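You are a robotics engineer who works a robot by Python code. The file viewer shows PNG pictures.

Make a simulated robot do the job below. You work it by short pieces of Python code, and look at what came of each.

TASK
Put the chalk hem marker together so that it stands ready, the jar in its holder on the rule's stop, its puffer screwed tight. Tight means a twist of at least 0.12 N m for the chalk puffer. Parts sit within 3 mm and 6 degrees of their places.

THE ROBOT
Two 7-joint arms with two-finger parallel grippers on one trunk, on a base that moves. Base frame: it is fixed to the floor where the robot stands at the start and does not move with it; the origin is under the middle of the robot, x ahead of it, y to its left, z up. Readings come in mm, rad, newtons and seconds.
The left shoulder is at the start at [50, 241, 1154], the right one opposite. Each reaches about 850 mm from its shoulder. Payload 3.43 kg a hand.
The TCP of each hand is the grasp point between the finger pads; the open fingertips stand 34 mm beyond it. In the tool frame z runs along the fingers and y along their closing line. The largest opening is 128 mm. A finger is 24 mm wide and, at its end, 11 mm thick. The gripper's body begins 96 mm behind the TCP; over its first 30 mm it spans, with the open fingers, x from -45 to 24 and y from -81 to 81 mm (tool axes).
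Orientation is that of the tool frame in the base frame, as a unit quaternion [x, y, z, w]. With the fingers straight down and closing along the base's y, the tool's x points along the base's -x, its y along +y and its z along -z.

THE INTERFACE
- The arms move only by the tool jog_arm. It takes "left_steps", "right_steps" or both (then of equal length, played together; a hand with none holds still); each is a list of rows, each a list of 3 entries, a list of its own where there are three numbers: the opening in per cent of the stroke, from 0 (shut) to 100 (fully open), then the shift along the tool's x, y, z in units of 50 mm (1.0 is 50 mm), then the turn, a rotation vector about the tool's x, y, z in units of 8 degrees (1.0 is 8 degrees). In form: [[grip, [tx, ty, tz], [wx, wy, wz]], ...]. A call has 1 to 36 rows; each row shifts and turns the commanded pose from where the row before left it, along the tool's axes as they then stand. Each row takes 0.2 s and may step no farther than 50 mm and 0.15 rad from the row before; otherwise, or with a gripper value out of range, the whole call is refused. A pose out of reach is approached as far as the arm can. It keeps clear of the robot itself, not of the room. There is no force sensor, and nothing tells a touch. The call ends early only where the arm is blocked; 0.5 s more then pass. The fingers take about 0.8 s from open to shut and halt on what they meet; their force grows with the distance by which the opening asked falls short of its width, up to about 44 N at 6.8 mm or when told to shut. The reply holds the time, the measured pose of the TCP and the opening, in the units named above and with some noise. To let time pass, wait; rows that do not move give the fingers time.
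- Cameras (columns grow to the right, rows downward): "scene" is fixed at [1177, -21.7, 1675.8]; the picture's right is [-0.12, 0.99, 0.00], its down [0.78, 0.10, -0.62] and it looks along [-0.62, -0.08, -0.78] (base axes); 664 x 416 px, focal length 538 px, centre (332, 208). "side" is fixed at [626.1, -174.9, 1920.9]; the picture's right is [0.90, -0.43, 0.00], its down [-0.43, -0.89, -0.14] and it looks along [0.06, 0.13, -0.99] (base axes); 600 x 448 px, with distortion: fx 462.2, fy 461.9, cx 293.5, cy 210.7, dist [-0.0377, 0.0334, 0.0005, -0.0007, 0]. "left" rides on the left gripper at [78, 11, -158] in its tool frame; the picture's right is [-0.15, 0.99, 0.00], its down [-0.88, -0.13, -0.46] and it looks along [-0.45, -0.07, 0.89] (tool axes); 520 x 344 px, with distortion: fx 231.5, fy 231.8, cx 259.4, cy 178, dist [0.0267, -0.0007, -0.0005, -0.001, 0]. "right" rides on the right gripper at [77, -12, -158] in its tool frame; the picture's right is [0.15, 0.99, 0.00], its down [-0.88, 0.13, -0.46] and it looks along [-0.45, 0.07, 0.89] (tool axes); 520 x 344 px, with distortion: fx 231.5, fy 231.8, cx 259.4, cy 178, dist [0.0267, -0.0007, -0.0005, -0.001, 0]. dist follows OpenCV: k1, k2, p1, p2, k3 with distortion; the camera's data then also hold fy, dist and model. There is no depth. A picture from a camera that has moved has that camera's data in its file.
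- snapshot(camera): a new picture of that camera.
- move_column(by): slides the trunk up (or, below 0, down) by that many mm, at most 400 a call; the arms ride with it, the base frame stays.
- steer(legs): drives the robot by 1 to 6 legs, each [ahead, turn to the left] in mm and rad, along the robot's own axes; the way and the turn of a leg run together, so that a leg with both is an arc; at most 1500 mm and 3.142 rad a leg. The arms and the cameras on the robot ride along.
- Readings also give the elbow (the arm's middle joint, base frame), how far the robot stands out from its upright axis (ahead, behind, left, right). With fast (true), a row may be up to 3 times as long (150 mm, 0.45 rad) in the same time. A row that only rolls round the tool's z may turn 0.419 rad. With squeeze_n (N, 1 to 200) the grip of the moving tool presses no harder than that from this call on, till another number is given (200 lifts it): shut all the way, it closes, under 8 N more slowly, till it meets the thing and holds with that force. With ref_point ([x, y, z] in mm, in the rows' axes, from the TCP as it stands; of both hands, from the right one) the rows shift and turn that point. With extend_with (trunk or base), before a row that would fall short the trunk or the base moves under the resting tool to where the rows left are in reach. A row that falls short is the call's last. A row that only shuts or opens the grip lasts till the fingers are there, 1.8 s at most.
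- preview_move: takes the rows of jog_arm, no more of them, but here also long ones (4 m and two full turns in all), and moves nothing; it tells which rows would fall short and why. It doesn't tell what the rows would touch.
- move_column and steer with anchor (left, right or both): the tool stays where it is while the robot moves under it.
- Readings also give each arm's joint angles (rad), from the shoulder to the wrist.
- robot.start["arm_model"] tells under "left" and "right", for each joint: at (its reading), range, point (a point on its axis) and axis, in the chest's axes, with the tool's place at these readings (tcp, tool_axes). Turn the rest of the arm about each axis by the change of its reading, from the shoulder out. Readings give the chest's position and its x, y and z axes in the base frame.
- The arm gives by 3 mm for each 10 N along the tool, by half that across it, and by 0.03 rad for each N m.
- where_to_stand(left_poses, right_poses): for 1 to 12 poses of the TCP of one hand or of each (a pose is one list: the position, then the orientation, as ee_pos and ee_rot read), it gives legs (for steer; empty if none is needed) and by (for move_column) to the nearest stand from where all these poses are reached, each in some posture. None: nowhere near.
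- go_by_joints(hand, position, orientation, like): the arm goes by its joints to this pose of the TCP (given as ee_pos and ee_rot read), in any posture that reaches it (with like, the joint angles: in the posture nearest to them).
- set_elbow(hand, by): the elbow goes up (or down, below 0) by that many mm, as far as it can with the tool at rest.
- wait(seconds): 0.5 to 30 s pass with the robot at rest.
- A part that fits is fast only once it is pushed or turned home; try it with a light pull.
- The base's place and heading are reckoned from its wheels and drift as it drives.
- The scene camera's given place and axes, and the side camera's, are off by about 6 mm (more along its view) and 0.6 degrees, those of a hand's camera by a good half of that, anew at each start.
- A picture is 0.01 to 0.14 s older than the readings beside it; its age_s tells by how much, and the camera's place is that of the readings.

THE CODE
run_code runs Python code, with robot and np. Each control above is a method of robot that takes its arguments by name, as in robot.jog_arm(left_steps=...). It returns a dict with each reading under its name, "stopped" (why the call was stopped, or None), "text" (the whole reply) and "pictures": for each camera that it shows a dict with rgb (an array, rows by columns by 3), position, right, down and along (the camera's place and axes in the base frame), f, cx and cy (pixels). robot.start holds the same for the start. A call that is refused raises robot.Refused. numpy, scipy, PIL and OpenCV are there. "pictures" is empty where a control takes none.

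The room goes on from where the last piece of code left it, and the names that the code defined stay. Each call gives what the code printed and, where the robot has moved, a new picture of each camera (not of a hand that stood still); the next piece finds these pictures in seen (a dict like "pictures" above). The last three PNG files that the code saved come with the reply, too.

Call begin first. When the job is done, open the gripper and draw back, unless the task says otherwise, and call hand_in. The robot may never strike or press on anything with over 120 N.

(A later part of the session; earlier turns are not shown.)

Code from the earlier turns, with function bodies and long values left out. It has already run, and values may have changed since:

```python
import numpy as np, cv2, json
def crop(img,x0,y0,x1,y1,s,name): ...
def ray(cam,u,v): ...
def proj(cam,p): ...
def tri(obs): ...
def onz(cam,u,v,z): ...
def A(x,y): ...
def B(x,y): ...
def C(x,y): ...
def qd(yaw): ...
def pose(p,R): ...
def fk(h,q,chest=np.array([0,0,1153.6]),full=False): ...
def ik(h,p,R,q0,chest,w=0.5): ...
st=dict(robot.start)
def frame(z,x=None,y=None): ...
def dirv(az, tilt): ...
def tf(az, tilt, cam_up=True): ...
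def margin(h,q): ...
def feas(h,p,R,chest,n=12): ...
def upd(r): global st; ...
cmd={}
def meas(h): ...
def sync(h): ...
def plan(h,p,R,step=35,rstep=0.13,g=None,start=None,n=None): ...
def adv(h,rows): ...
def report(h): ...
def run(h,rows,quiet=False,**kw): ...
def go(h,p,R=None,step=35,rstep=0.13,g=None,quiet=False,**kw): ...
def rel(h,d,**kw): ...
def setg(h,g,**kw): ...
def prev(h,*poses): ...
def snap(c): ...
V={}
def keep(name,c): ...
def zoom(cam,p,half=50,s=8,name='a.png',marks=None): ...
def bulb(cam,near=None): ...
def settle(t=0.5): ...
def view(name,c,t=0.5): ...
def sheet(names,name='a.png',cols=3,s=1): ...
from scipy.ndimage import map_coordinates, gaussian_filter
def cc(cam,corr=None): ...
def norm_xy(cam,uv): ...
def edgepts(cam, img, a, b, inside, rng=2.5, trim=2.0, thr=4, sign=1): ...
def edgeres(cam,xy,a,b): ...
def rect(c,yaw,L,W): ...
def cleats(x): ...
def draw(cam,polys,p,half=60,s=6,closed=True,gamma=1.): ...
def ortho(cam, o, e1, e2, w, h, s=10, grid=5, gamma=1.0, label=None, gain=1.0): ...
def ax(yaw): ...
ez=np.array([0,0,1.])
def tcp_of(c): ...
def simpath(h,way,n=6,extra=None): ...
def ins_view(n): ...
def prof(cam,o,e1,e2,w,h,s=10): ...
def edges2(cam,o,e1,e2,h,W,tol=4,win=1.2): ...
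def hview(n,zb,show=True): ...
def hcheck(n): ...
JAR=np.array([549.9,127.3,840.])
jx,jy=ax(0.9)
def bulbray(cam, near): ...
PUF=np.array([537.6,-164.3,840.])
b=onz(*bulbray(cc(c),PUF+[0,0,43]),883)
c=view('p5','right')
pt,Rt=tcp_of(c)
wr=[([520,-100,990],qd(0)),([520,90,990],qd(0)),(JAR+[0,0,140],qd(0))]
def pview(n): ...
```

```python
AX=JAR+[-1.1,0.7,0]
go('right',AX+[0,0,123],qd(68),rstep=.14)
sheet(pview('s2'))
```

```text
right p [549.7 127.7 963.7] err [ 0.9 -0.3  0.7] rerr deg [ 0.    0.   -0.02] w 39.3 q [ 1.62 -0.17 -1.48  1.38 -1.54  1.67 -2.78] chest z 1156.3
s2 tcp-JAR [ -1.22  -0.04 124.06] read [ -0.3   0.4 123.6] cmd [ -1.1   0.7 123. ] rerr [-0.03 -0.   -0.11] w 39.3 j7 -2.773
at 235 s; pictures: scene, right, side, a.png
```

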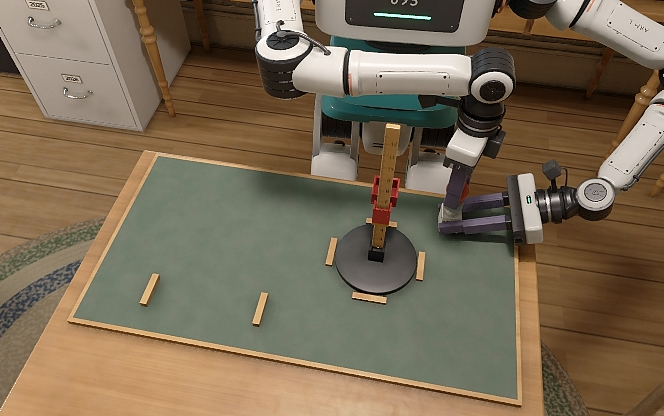

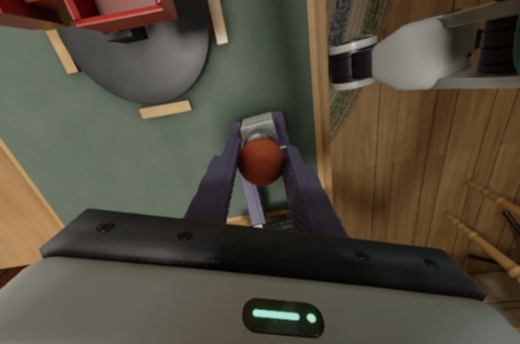

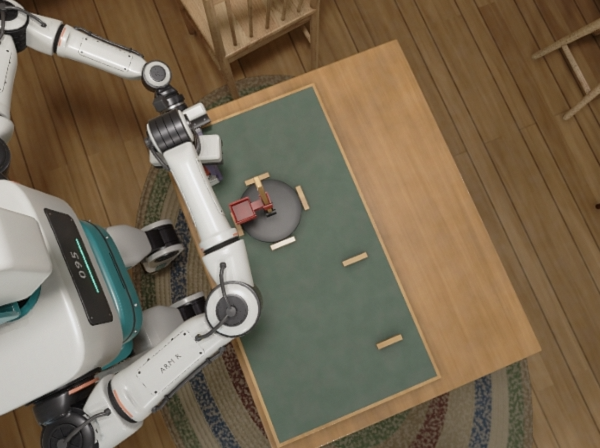

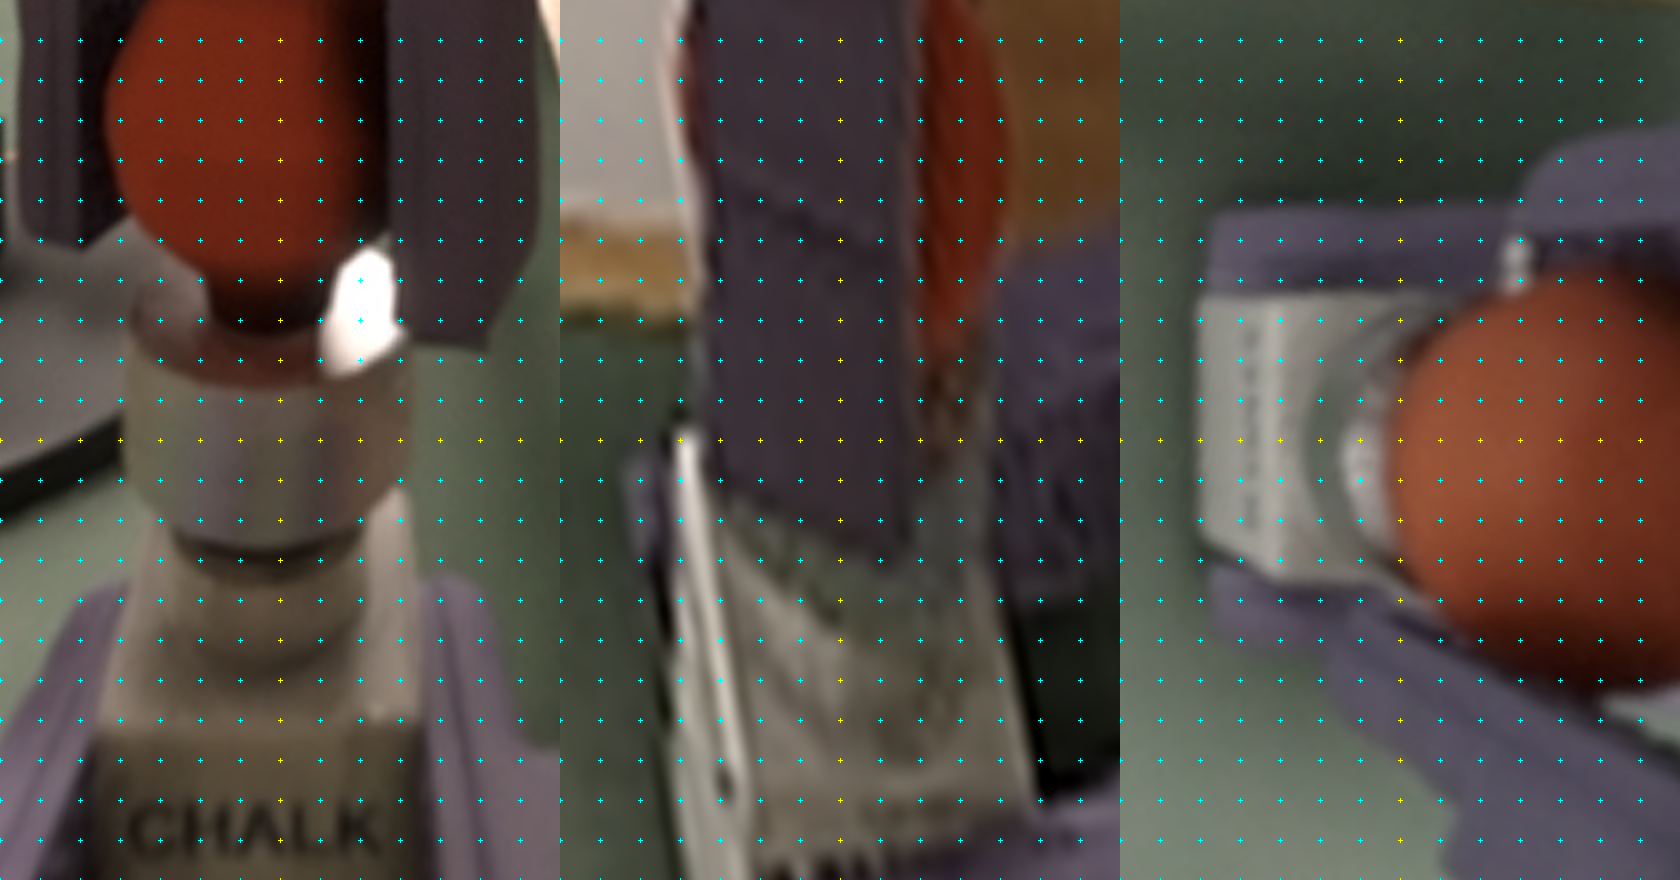

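```python
def lview(n,t=0.5):
    r=view(n+'r','right',t);l=view(n+'l','left',0)
    p,R=tcp_of(r);e=(p+meas('right')[0])/2-cmd['right'][0]
    re=np.degrees((R*cmd['right'][1].inv()).as_rotvec())
    print(n,'cmd z %.1f'%(cmd['right'][0][2]-840),'err',e,'rerr',re,'w',st['right_gripper_width'],'j7',st['right_joint angles'][6],'Lj',np.array(st['left_joint angles']))
    L0=dict(cc(V['s2l']));L0['rgb']=l['rgb']
    return e,re,ortho(L0,JAR+[0,0,65],-jx,ez,76,100,6,grid=5,gamma=.85,label=n)
ims=[]
for z in(118,115,113,111):
    go('right',AX+[0,0,z],step=1.5,quiet=True)
    e,re,im=lview('d%d'%z);ims.append(im)
    if e[2]>2.6: break
sheet(ims,cols=4)
```

```text
d118 cmd z 118.0 err [-0.78 -1.13 -0.17] rerr [ 0.05  0.02 -0.27] w 39.3 j7 -2.77 Lj [ 0.93  1.22 -1.48  1.84  2.69 -0.79  1.31]
d115 cmd z 115.0 err [-0.11 -1.24  0.78] rerr [ 0.04 -0.06 -0.23] w 39.3 j7 -2.768 Lj [ 0.93  1.22 -1.48  1.84  2.69 -0.79  1.31]
d113 cmd z 113.0 err [ 0.3  -1.47 -0.11] rerr [ 0.05 -0.02 -0.25] w 39.3 j7 -2.77 Lj [ 0.94  1.22 -1.48  1.84  2.69 -0.79  1.31]
d111 cmd z 111.0 err [-0.02 -0.78  1.35] rerr [ 0.05 -0.15 -0.26] w 39.3 j7 -2.77 Lj [ 0.93  1.22 -1.48  1.84  2.69 -0.79  1.31]
at 240 s; pictures: scene, right, side, a.png
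```

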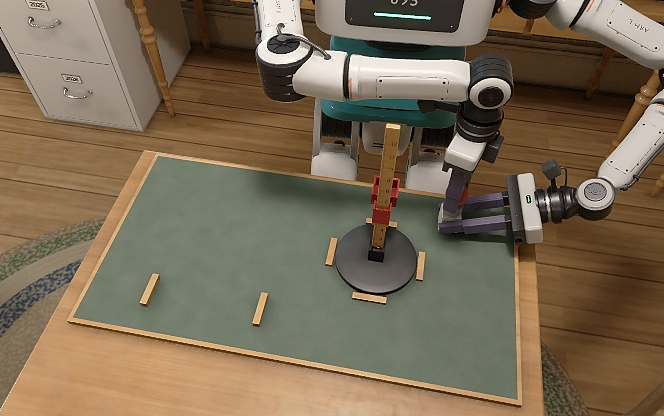

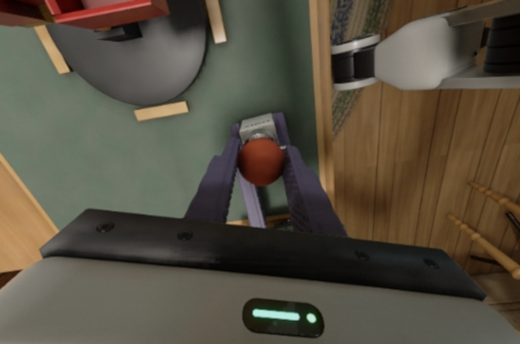

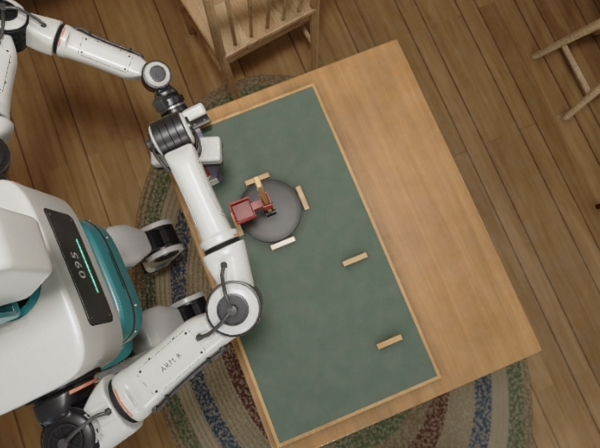

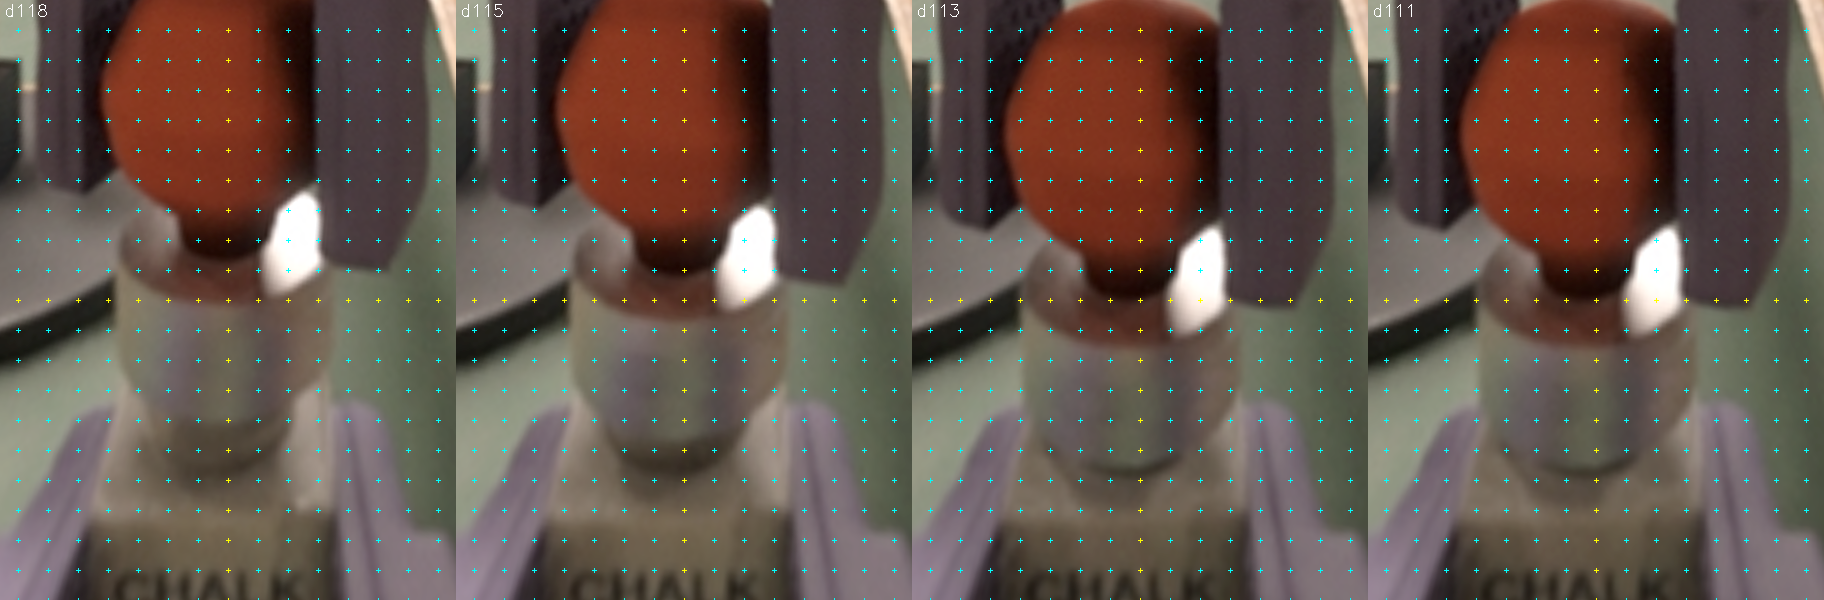

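```python
def bgrot(a,b):
    ga,gb=[cv2.cvtColor(x['rgb'],cv2.COLOR_RGB2GRAY) for x in(a,b)]
    ga,gb=[np.clip(128+ (g.astype(float)-gaussian_filter(g.astype(float),6))*3,0,255).astype(np.uint8) for g in(ga,gb)]
    m=np.zeros_like(ga);m[5:110,385:455]=255;m[2:25,5:70]=255
    p=cv2.goodFeaturesToTrack(ga,40,.05,5,mask=m);q,ok,_=cv2.calcOpticalFlowPyrLK(ga,gb,p,None,winSize=(17,17),maxLevel=2)
    M=np.stack([a['right'],a['down'],a['along']],1)
    da,db=[norm_xy(a,x.reshape(-1,2))@M.T for x in(p,q)]
    d=np.arctan2(da[:,1],da[:,0])-np.arctan2(db[:,1],db[:,0])
    return np.median(d)   # yaw of the camera, rad
yaw=68.;zc=111.;ims=[];LOG=[]
def turn(d,dz=0,rstep=.1,sq=None,name=None):
    global yaw,zc
    yaw-=d;zc+=dz
    kw={} if sq is None else dict(squeeze_n=sq)
    go('right',AX+[0,0,zc],qd(yaw),rstep=rstep,quiet=True,**kw)
    n=name or 't%d'%len(LOG);e,re,im=lview(n);b=bgrot(V['d111l'],V[n+'l'])
    print('   yaw',yaw,'left yaw mrad %.2f'%(b*1e3));LOG.append((yaw,zc,e,re,b));cv2.putText(im,'%d'%yaw,(60,16),0,.55,(255,255,0),1);ims.append(im)
    return e,re,b
print([round(bgrot(V['d111l'],V[n+'l'])*1e3,2) for n in('d118','d115','d113','s2')])
for i in range(4):
    e,re,b=turn(40,0,sq=9)
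    if b<-2.5e-3 or re[2]>0.15: break
sheet(ims,cols=4)
```

```text
[np.float64(0.87), np.float64(0.98), np.float64(-0.63), np.float64(0.82)]
t0 cmd z 111.0 err [ 0.64 -0.89  1.86] rerr [ 0.17 -0.25  0.2 ] w 39.3 j7 -2.079 Lj [ 0.93  1.22 -1.48  1.84  2.69 -0.79  1.31]
   yaw 28.0 left yaw mrad 0.66
at 243 s; pictures: scene, right, side, a.png
```

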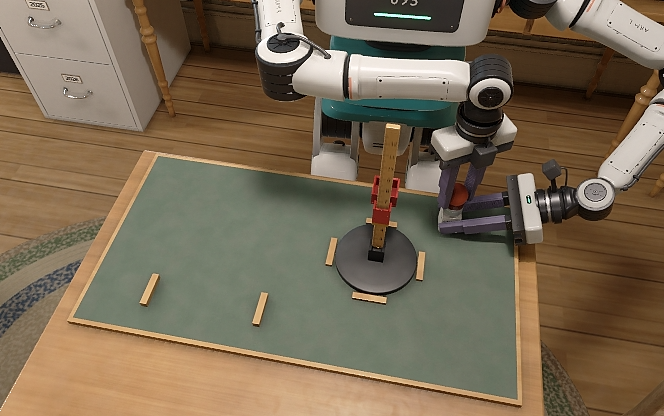

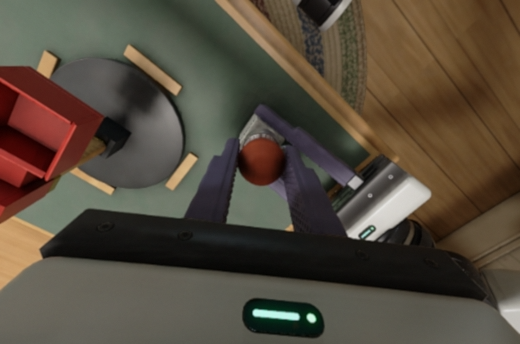

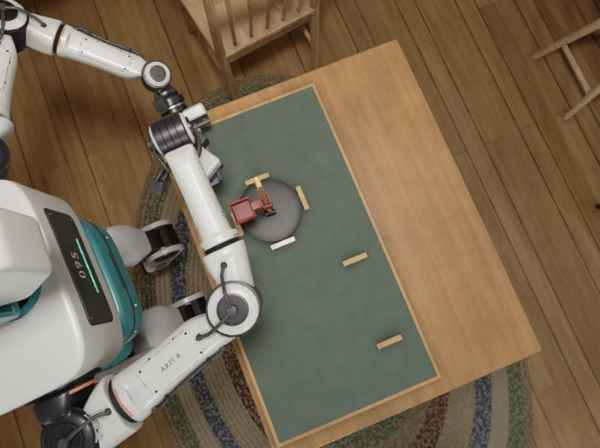

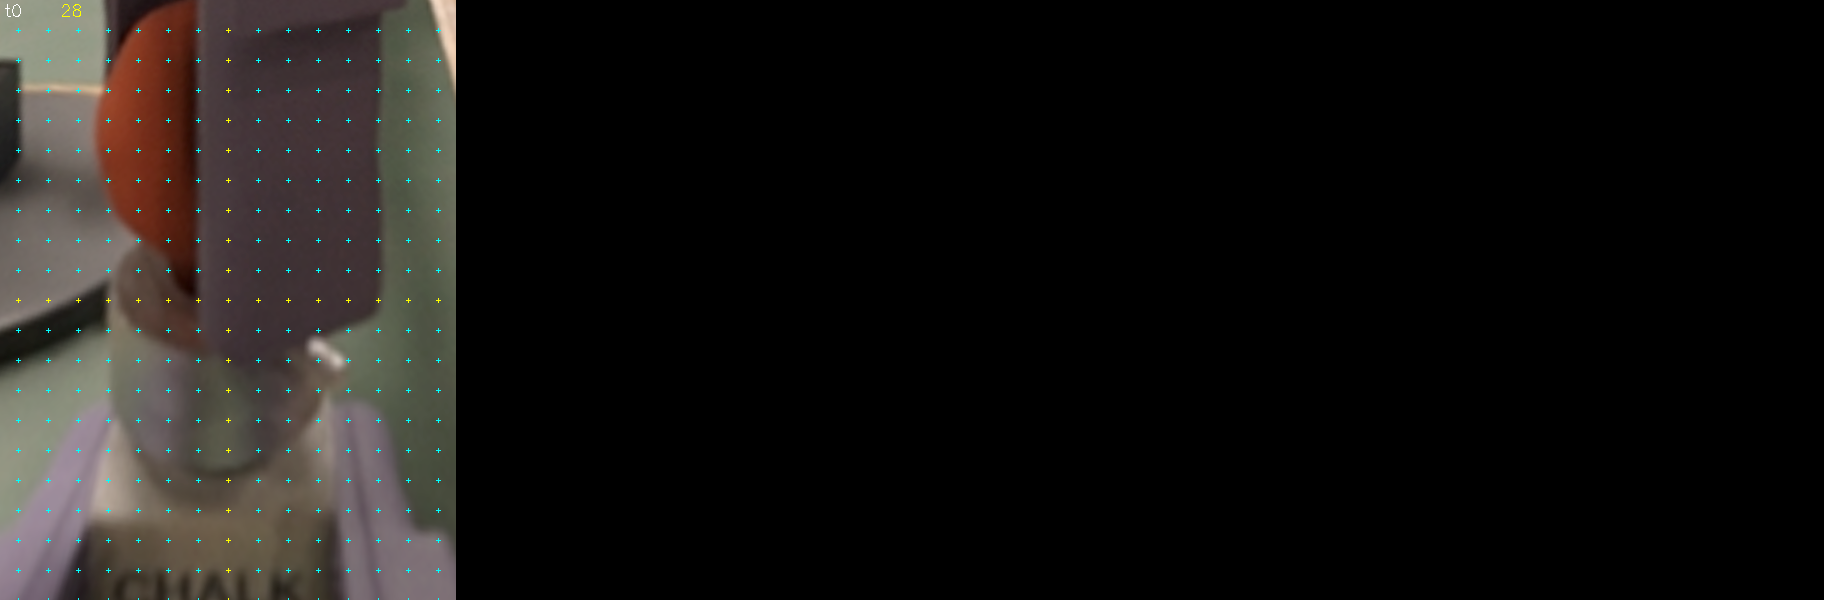

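```python
for i in range(7):
    e,re,b=turn(40,-0.15)
    if b<-2.0e-3 or re[2]>0.5: break
sheet(ims,cols=4)
```

```text
t1 cmd z 110.8 err [ 0.68 -0.65  0.63] rerr [0.22 0.09 0.18] w 39.3 j7 -1.382 Lj [ 0.94  1.22 -1.48  1.85  2.69 -0.79  1.33]
   yaw -12.0 left yaw mrad 0.59
t2 cmd z 110.7 err [ 1.58 -0.24  0.46] rerr [-0.07 -0.26  0.19] w 39.3 j7 -0.684 Lj [ 0.94  1.22 -1.48  1.85  2.69 -0.79  1.33]
   yaw -52.0 left yaw mrad 0.27
t3 cmd z 110.6 err [0.62 0.16 1.25] rerr [ 0.04 -0.37 -0.12] w 39.3 j7 0.023 Lj [ 0.94  1.22 -1.48  1.85  2.69 -0.79  1.32]
   yaw -92.0 left yaw mrad -0.89
t4 cmd z 110.4 err [ 1.51 -1.02  0.43] rerr [-0.03 -0.1   0.4 ] w 39.3 j7 0.71 Lj [ 0.94  1.22 -1.49  1.85  2.69 -0.78  1.32]
   yaw -132.0 left yaw mrad 0.45
t5 cmd z 110.2 err [1.59 0.04 1.02] rerr [-0.02 -0.05  0.06] w 39.3 j7 1.412 Lj [ 0.95  1.22 -1.49  1.85  2.69 -0.79  1.32]
   yaw -172.0 left yaw mrad 0.92
t6 cmd z 110.1 err [ 1.04 -0.44 -0.04] rerr [-0.1  -0.1   0.28] w 39.3 j7 2.105 Lj [ 0.95  1.22 -1.49  1.85  2.69 -0.79  1.32]
   yaw -212.0 left yaw mrad 1.35
t7 cmd z 110.0 err [ 0.61  0.21 -0.23] rerr [-0.13 -0.18  0.23] w 39.3 j7 2.805 Lj [ 0.94  1.22 -1.49  1.85  2.69 -0.79  1.32]
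   yaw -252.0 left yaw mrad 0.32
at 258 s; pictures: scene, right, side, a.png
```

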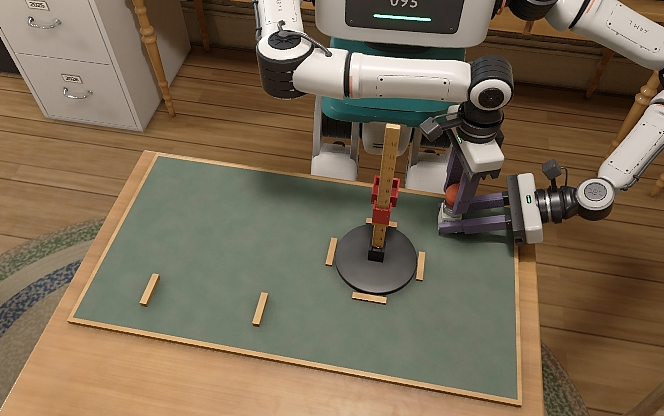

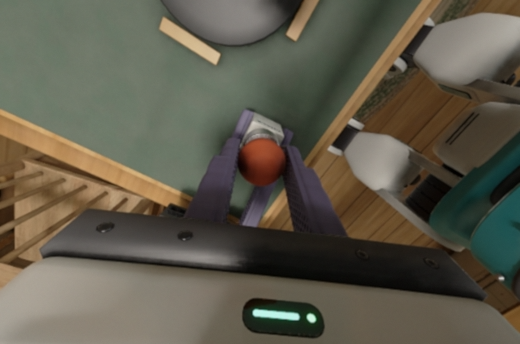

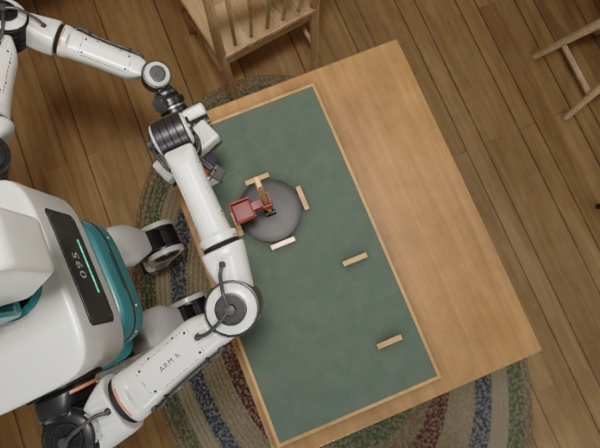

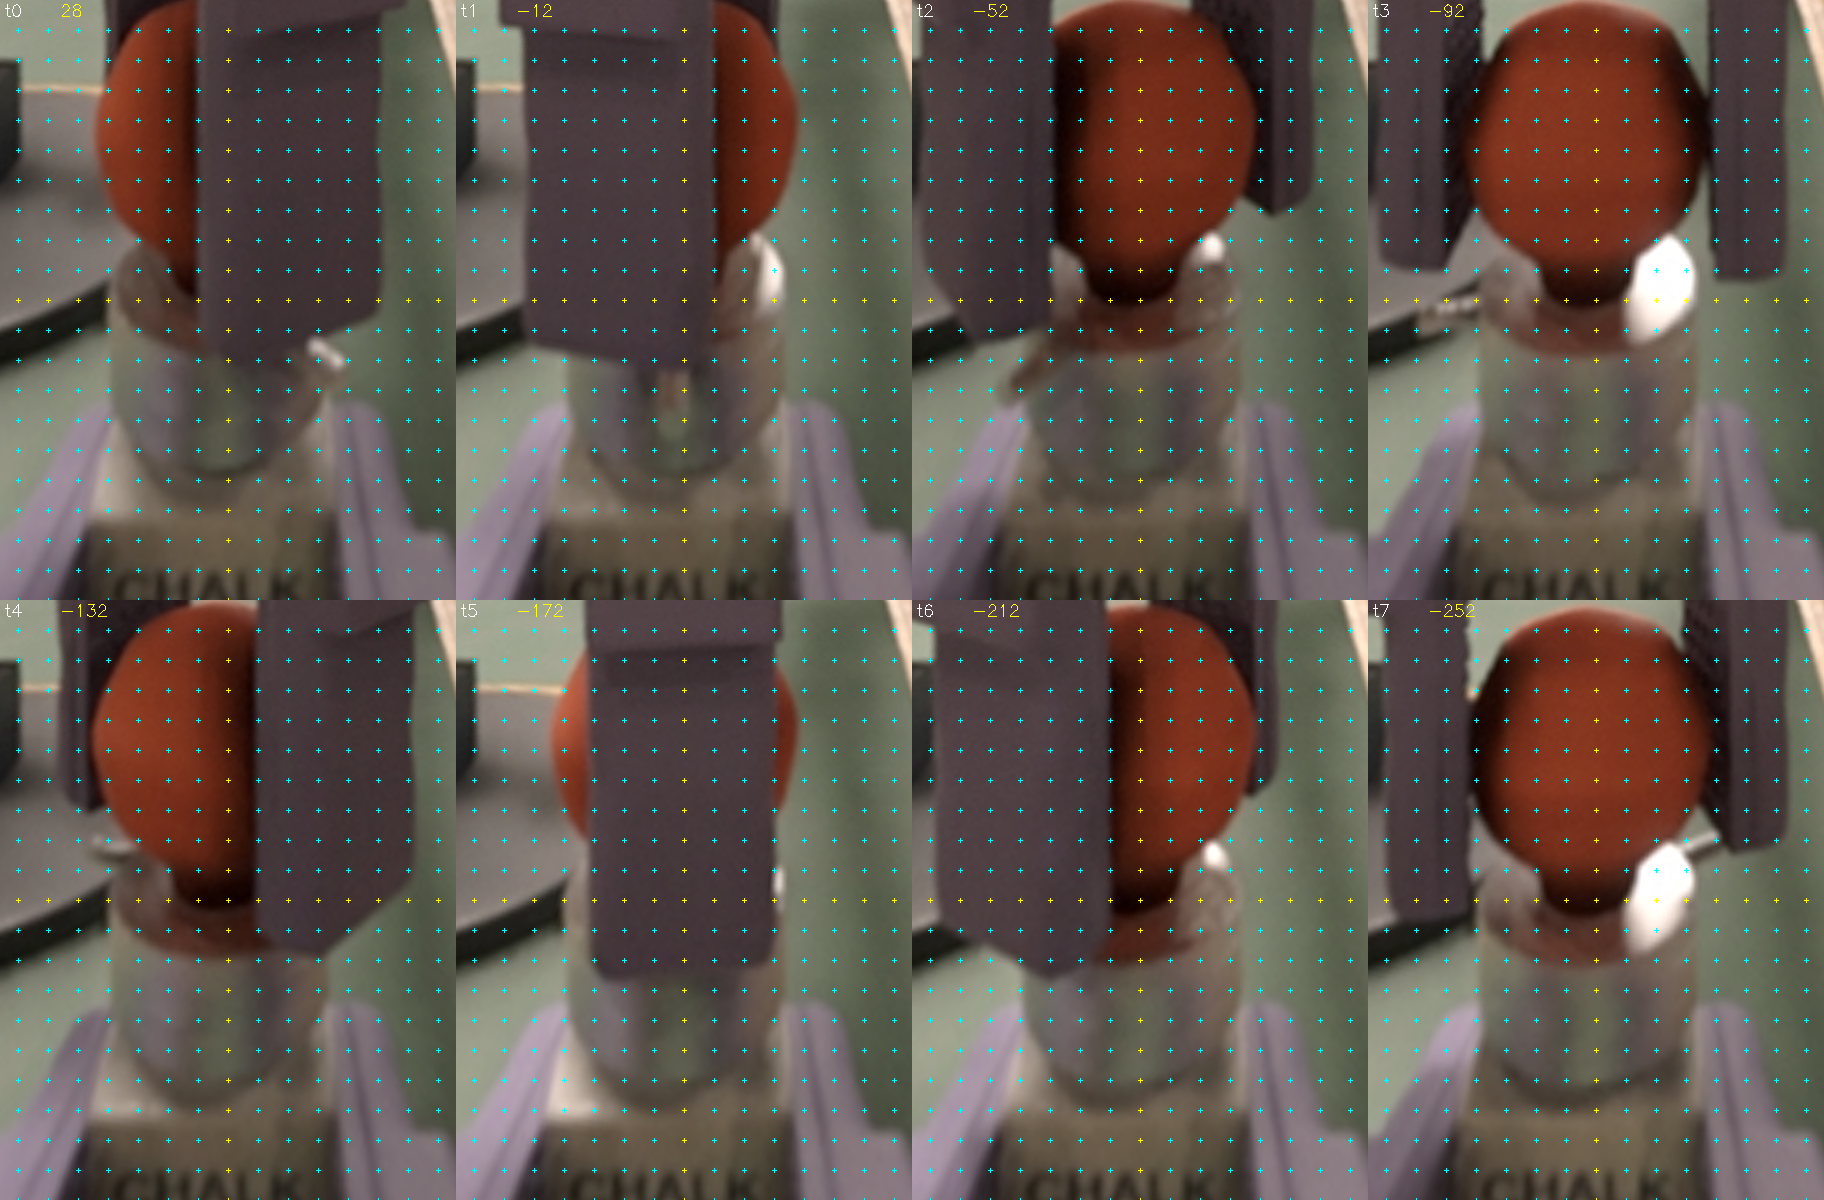

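```python
def regrip(sq=9,to=68.):
    global yaw
    setg('right',44,quiet=True)
    while abs(to-yaw)>1e-6:
        yaw+=np.clip(to-yaw,-110,110);go('right',AX+[0,0,zc],qd(yaw),rstep=.14,quiet=True)
    settle();setg('right',0,squeeze_n=sq,quiet=True)
ims=[]
regrip()
turn(0)
for i in range(7):
    e,re,b=turn(25,-0.25)
    if b<-2.0e-3 or re[2]>0.55: break
sheet(ims,cols=4)
```

```text
t8 cmd z 109.9 err [ 0.47 -0.7   1.85] rerr [0.24 0.08 0.2 ] w 39.3 j7 -2.782 Lj [ 0.94  1.22 -1.49  1.85  2.69 -0.79  1.32]
   yaw 68.0 left yaw mrad 0.68
t9 cmd z 109.7 err [0.45 0.04 1.64] rerr [ 0.19 -0.1   0.55] w 39.3 j7 -2.349 Lj [ 0.94  1.22 -1.49  1.85  2.69 -0.79  1.32]
   yaw 43.0 left yaw mrad 0.98
at 273 s; pictures: scene, right, side, a.png
```

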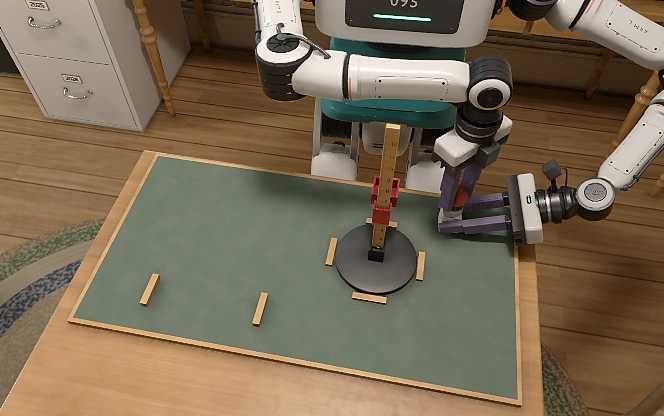

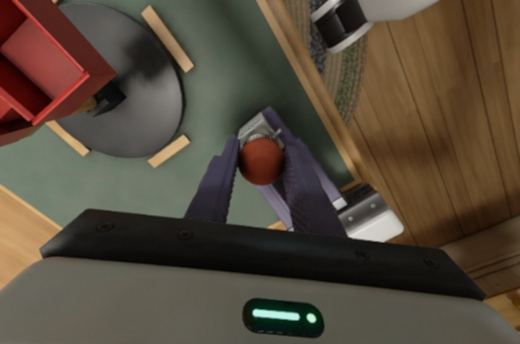

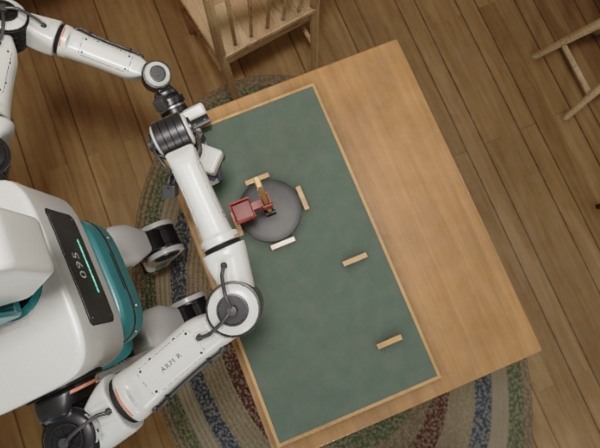

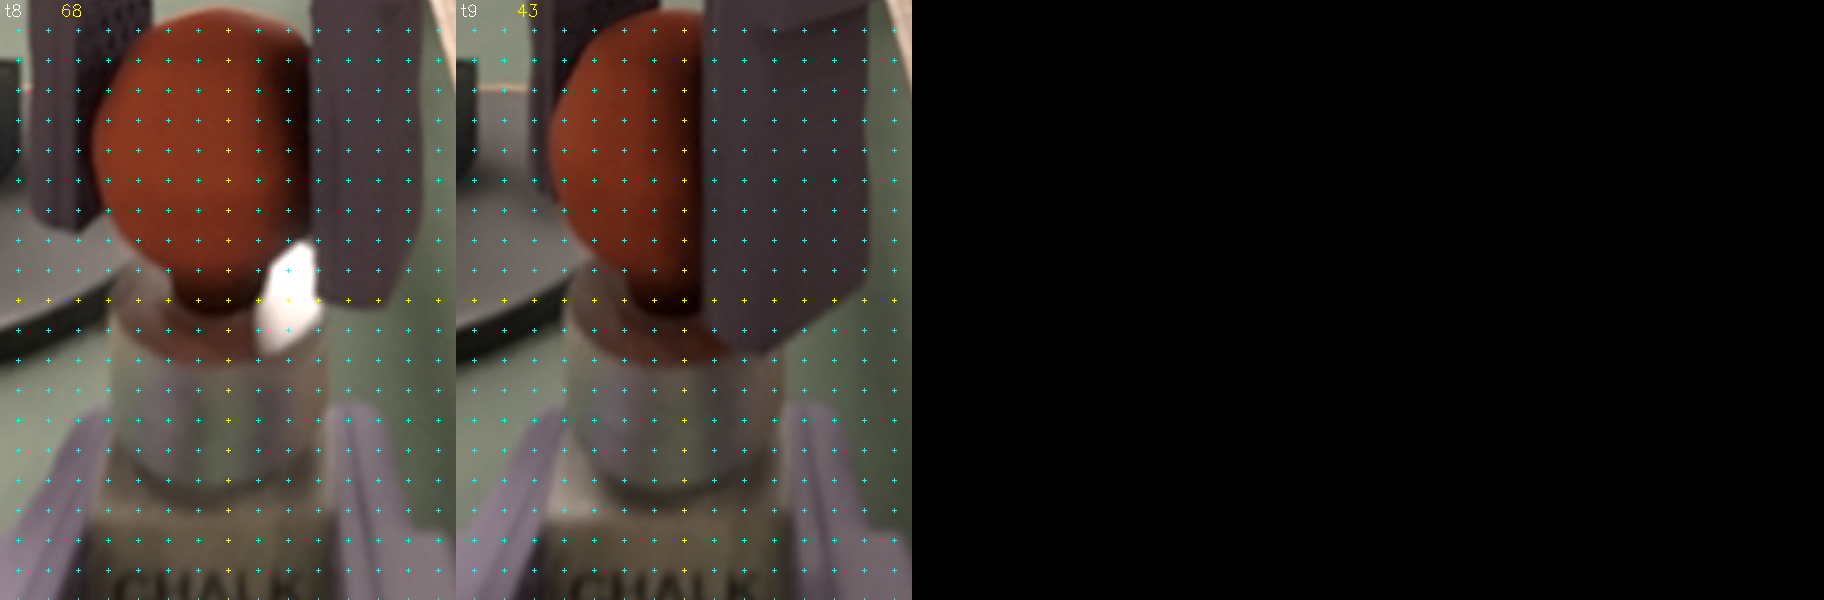

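```python
ims=[]
for i in range(8):
    e,re,b=turn(25,-0.25)
    if b<-1.5e-3 or re[2]>0.85: break
sheet(ims,cols=4)
```

```text
t10 cmd z 109.4 err [ 0.3  -0.5   1.92] rerr [ 0.09 -0.23  0.28] w 39.3 j7 -1.904 Lj [ 0.94  1.22 -1.49  1.85  2.69 -0.79  1.32]
   yaw 18.0 left yaw mrad 0.34
t11 cmd z 109.2 err [ 0.92 -0.74  2.51] rerr [0.35 0.14 0.68] w 39.3 j7 -1.478 Lj [ 0.96  1.22 -1.49  1.86  2.69 -0.79  1.33]
   yaw -7.0 left yaw mrad 0.83
t12 cmd z 108.9 err [ 0.91 -0.32  1.94] rerr [ 0.16 -0.22  0.12] w 39.3 j7 -1.03 Lj [ 0.96  1.22 -1.49  1.86  2.69 -0.79  1.33]
   yaw -32.0 left yaw mrad 0.38
t13 cmd z 108.7 err [0.73 0.01 2.1 ] rerr [0.19 0.01 0.38] w 39.3 j7 -0.6 Lj [ 0.95  1.22 -1.49  1.86  2.69 -0.79  1.33]
   yaw -57.0 left yaw mrad 0.47
t14 cmd z 108.5 err [ 0.28 -0.35  2.29] rerr [ 0.38 -0.17  0.08] w 39.3 j7 -0.157 Lj [ 0.96  1.22 -1.49  1.86  2.69 -0.79  1.33]
   yaw -82.0 left yaw mrad -1.09
t15 cmd z 108.2 err [1.59 0.64 2.42] rerr [ 0.17 -0.18  0.32] w 39.3 j7 0.274 Lj [ 0.95  1.22 -1.49  1.86  2.69 -0.79  1.33]
   yaw -107.0 left yaw mrad -1.52
at 284 s; pictures: scene, right, side, a.png
```

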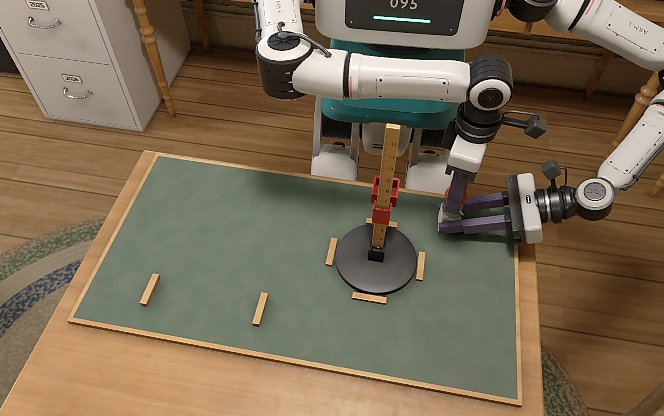

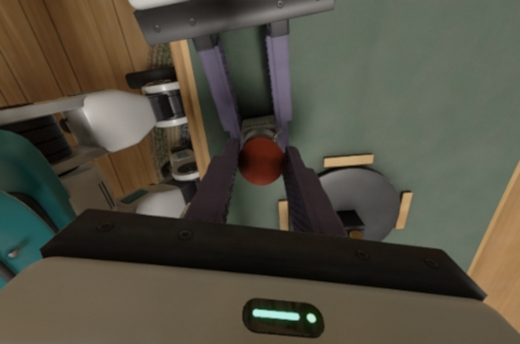

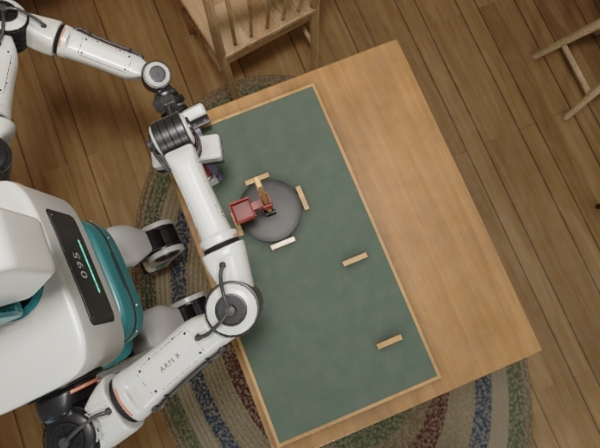

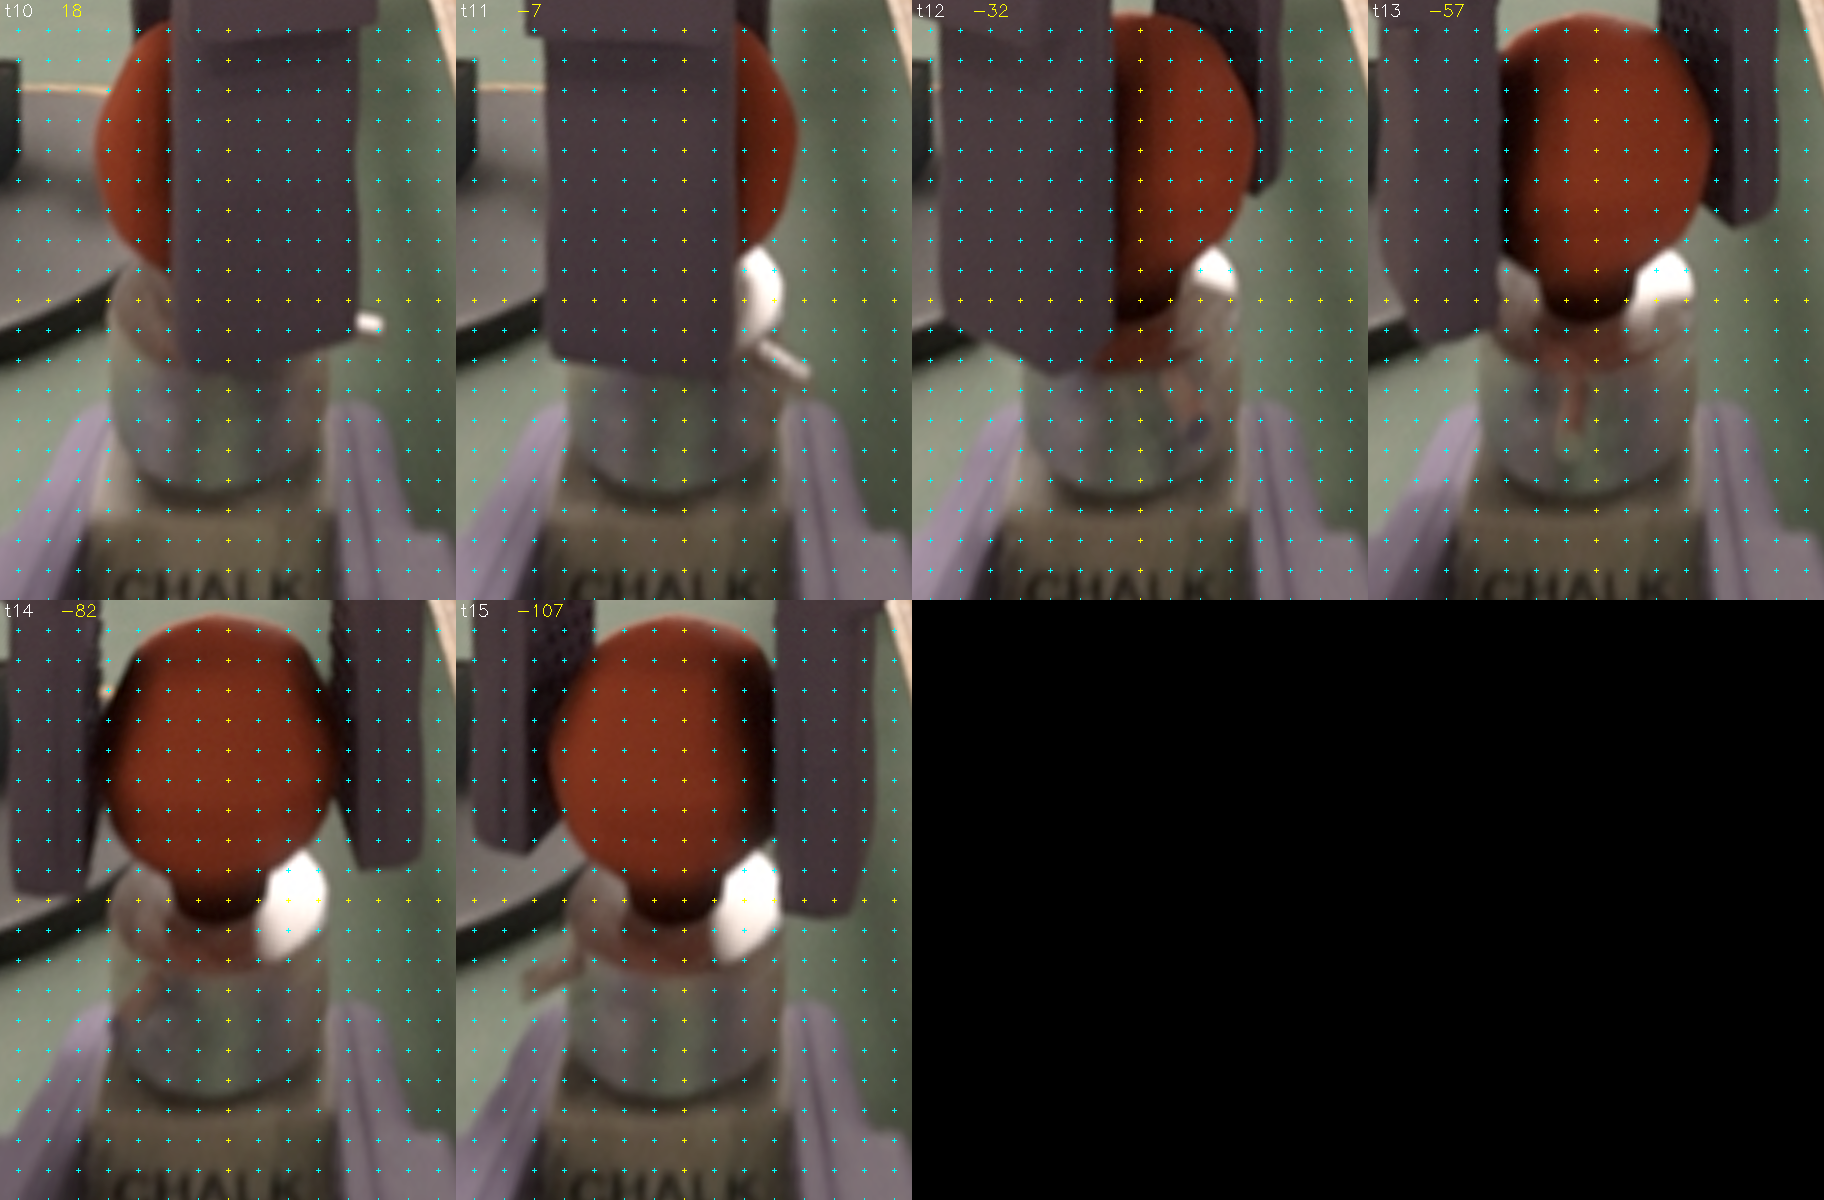

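```python
ims=[];zc+=0.8
for i in range(7):
    e,re,b=turn(21,-0.1)
    if b<-3e-3 or re[2]>0.9: break
sheet(ims,cols=4)
```

```text
t16 cmd z 108.9 err [ 1.76 -0.64  1.53] rerr [ 0.33 -0.07  0.05] w 39.3 j7 0.644 Lj [ 0.96  1.22 -1.49  1.86  2.69 -0.79  1.33]
   yaw -128.0 left yaw mrad -1.64
t17 cmd z 108.8 err [ 2.11 -0.74  1.62] rerr [ 0.24 -0.24  0.2 ] w 39.3 j7 1.011 Lj [ 0.95  1.23 -1.49  1.86  2.69 -0.79  1.33]
   yaw -149.0 left yaw mrad -0.70
t18 cmd z 108.7 err [ 2.1  -1.1   1.79] rerr [ 0.13 -0.29  0.13] w 39.3 j7 1.377 Lj [ 0.96  1.23 -1.49  1.87  2.69 -0.79  1.33]
   yaw -170.0 left yaw mrad -1.45
t19 cmd z 108.6 err [ 1.44 -0.9   1.87] rerr [ 0.11 -0.2   0.1 ] w 39.3 j7 1.744 Lj [ 0.96  1.23 -1.49  1.87  2.69 -0.79  1.33]
   yaw -191.0 left yaw mrad -1.24
t20 cmd z 108.5 err [ 1.4  -0.21  0.88] rerr [ 0.02 -0.36  0.24] w 39.3 j7 2.108 Lj [ 0.96  1.23 -1.49  1.87  2.69 -0.79  1.33]
   yaw -212.0 left yaw mrad -1.95
t21 cmd z 108.4 err [ 1.05 -0.08  0.25] rerr [ 0.1 -0.3  0.1] w 39.3 j7 2.473 Lj [ 0.96  1.23 -1.49  1.87  2.69 -0.79  1.33]
   yaw -233.0 left yaw mrad -1.64
t22 cmd z 108.3 err [ 1.07 -0.08  0.29] rerr [-0.13 -0.28  0.23] w 39.3 j7 2.841 Lj [ 0.94  1.22 -1.49  1.85  2.69 -0.79  1.31]
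   yaw -254.0 left yaw mrad -0.14
at 295 s; pictures: scene, right, side, a.png
```

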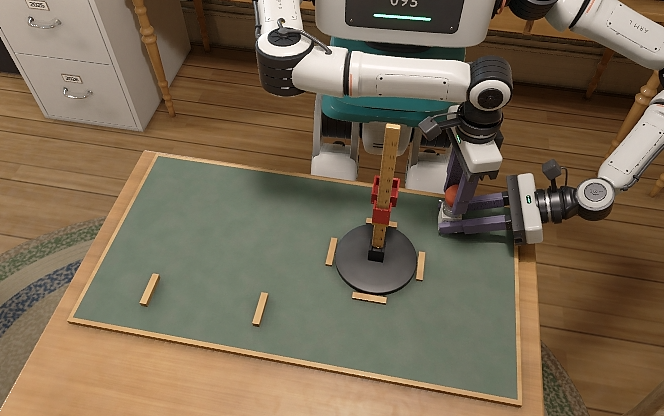

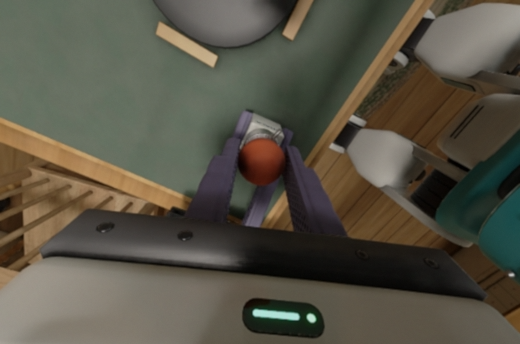

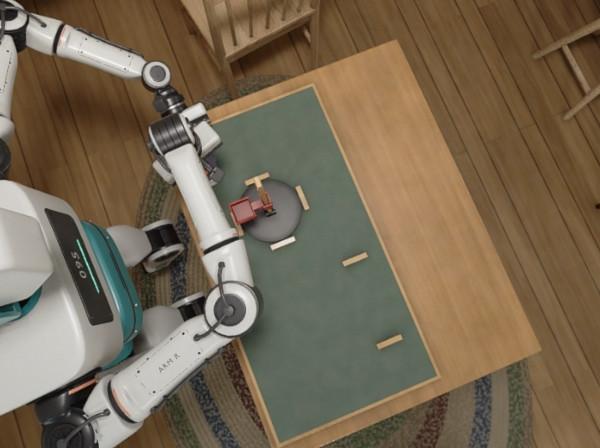

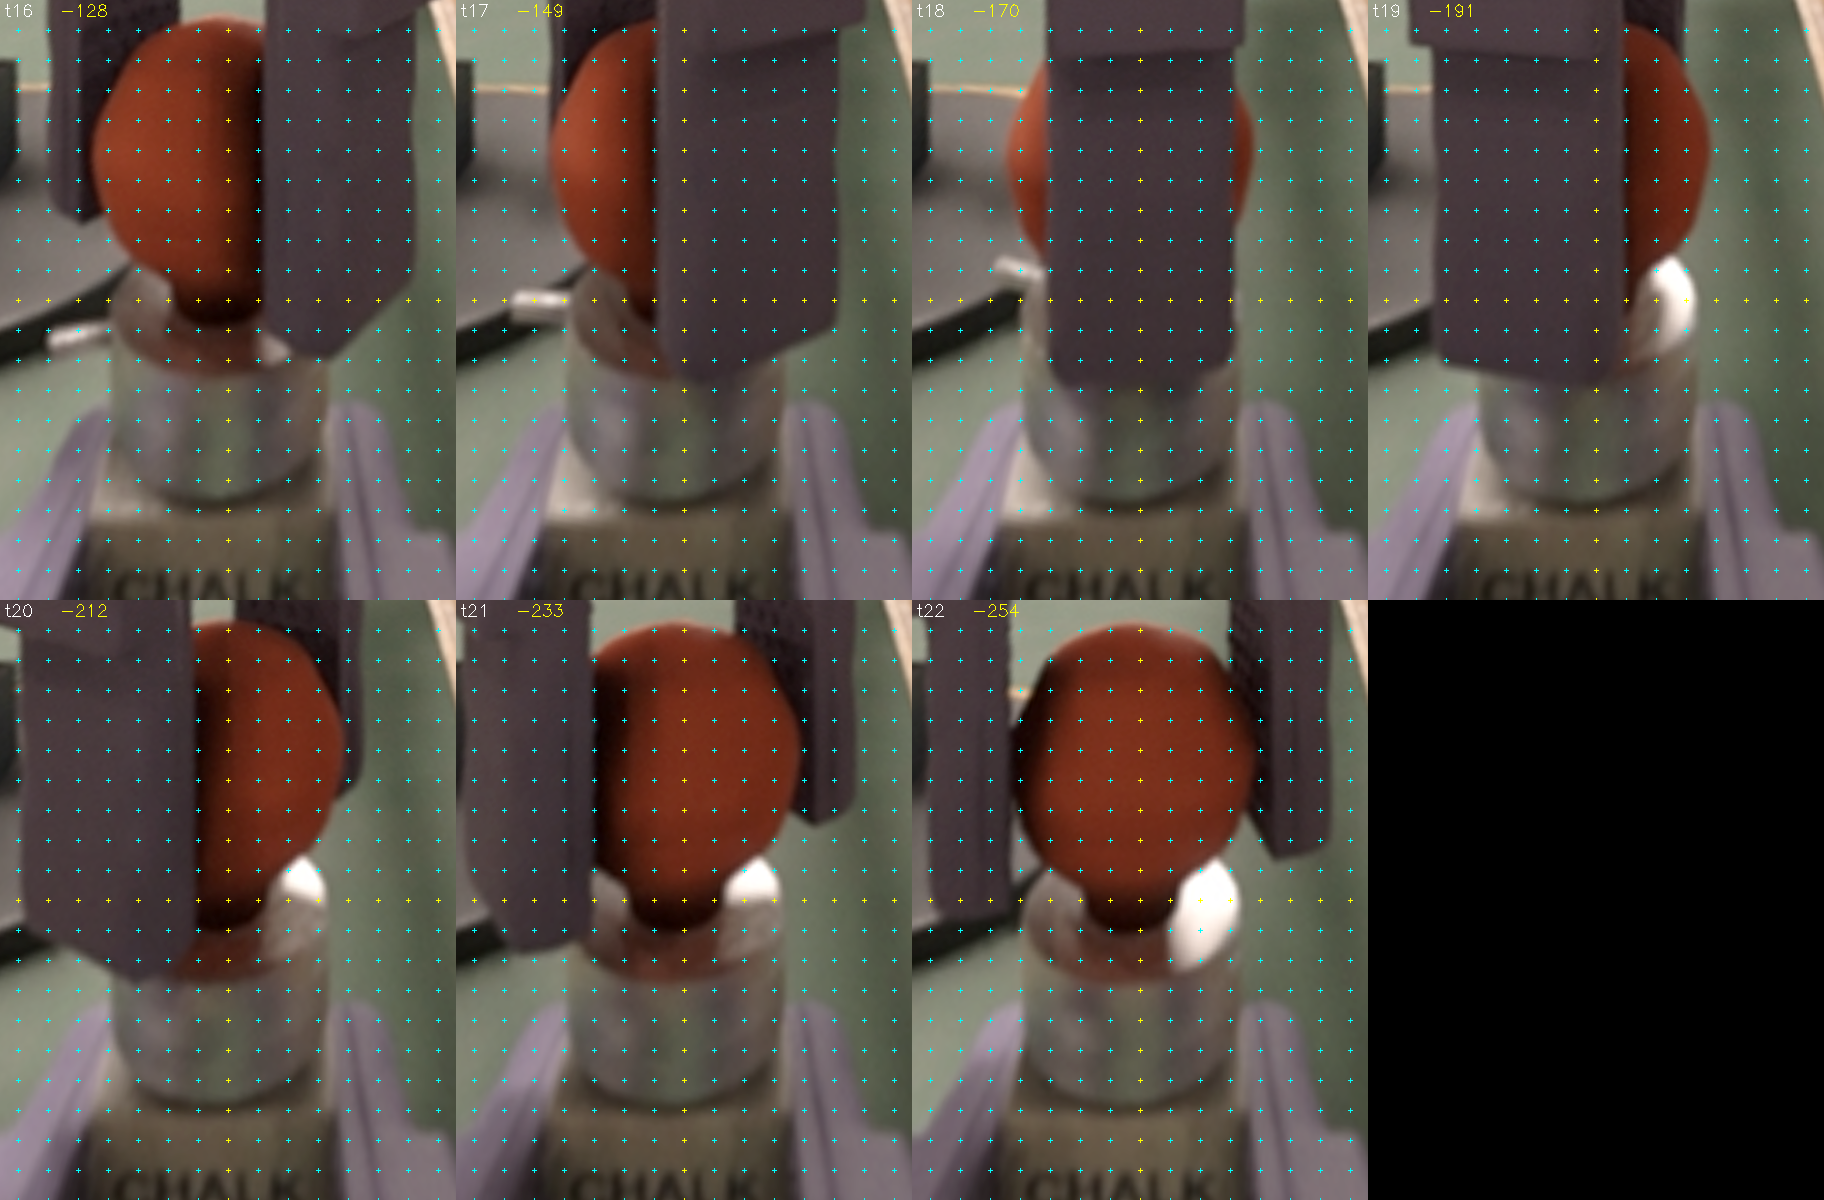

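```python
ims=[];zc-=0.5
regrip()
e,re,b0=turn(0)
for i in range(7):
    e,re,b=turn(20,-0.12)
    if b-b0<-3e-3 or re[2]>0.9: break
sheet(ims,cols=4)
```

```text
t23 cmd z 107.8 err [ 0.91 -1.24  2.53] rerr [0.28 0.08 0.5 ] w 39.3 j7 -2.786 Lj [ 0.94  1.22 -1.49  1.85  2.69 -0.79  1.31]
   yaw 68.0 left yaw mrad 0.70
t24 cmd z 107.7 err [ 0.15 -1.3   2.46] rerr [ 0.36 -0.09  0.22] w 39.3 j7 -2.429 Lj [ 0.94  1.22 -1.49  1.85  2.69 -0.79  1.32]
   yaw 48.0 left yaw mrad 0.09
t25 cmd z 107.6 err [ 0.75 -1.63  2.61] rerr [ 0.33 -0.06  0.64] w 39.3 j7 -2.087 Lj [ 0.95  1.22 -1.49  1.85  2.69 -0.79  1.33]
   yaw 28.0 left yaw mrad 0.47
t26 cmd z 107.4 err [ 0.12 -0.81  2.09] rerr [ 0.25 -0.05  0.46] w 39.3 j7 -1.737 Lj [ 0.95  1.22 -1.49  1.85  2.69 -0.79  1.33]
   yaw 8.0 left yaw mrad -1.18
t27 cmd z 107.3 err [-0.56  0.38  1.68] rerr [ 0.19 -0.08  0.95] w 39.3 j7 -1.393 Lj [ 0.95  1.22 -1.49  1.85  2.69 -0.79  1.33]
   yaw -12.0 left yaw mrad -4.25
at 315 s; pictures: scene, right, side, a.png
```

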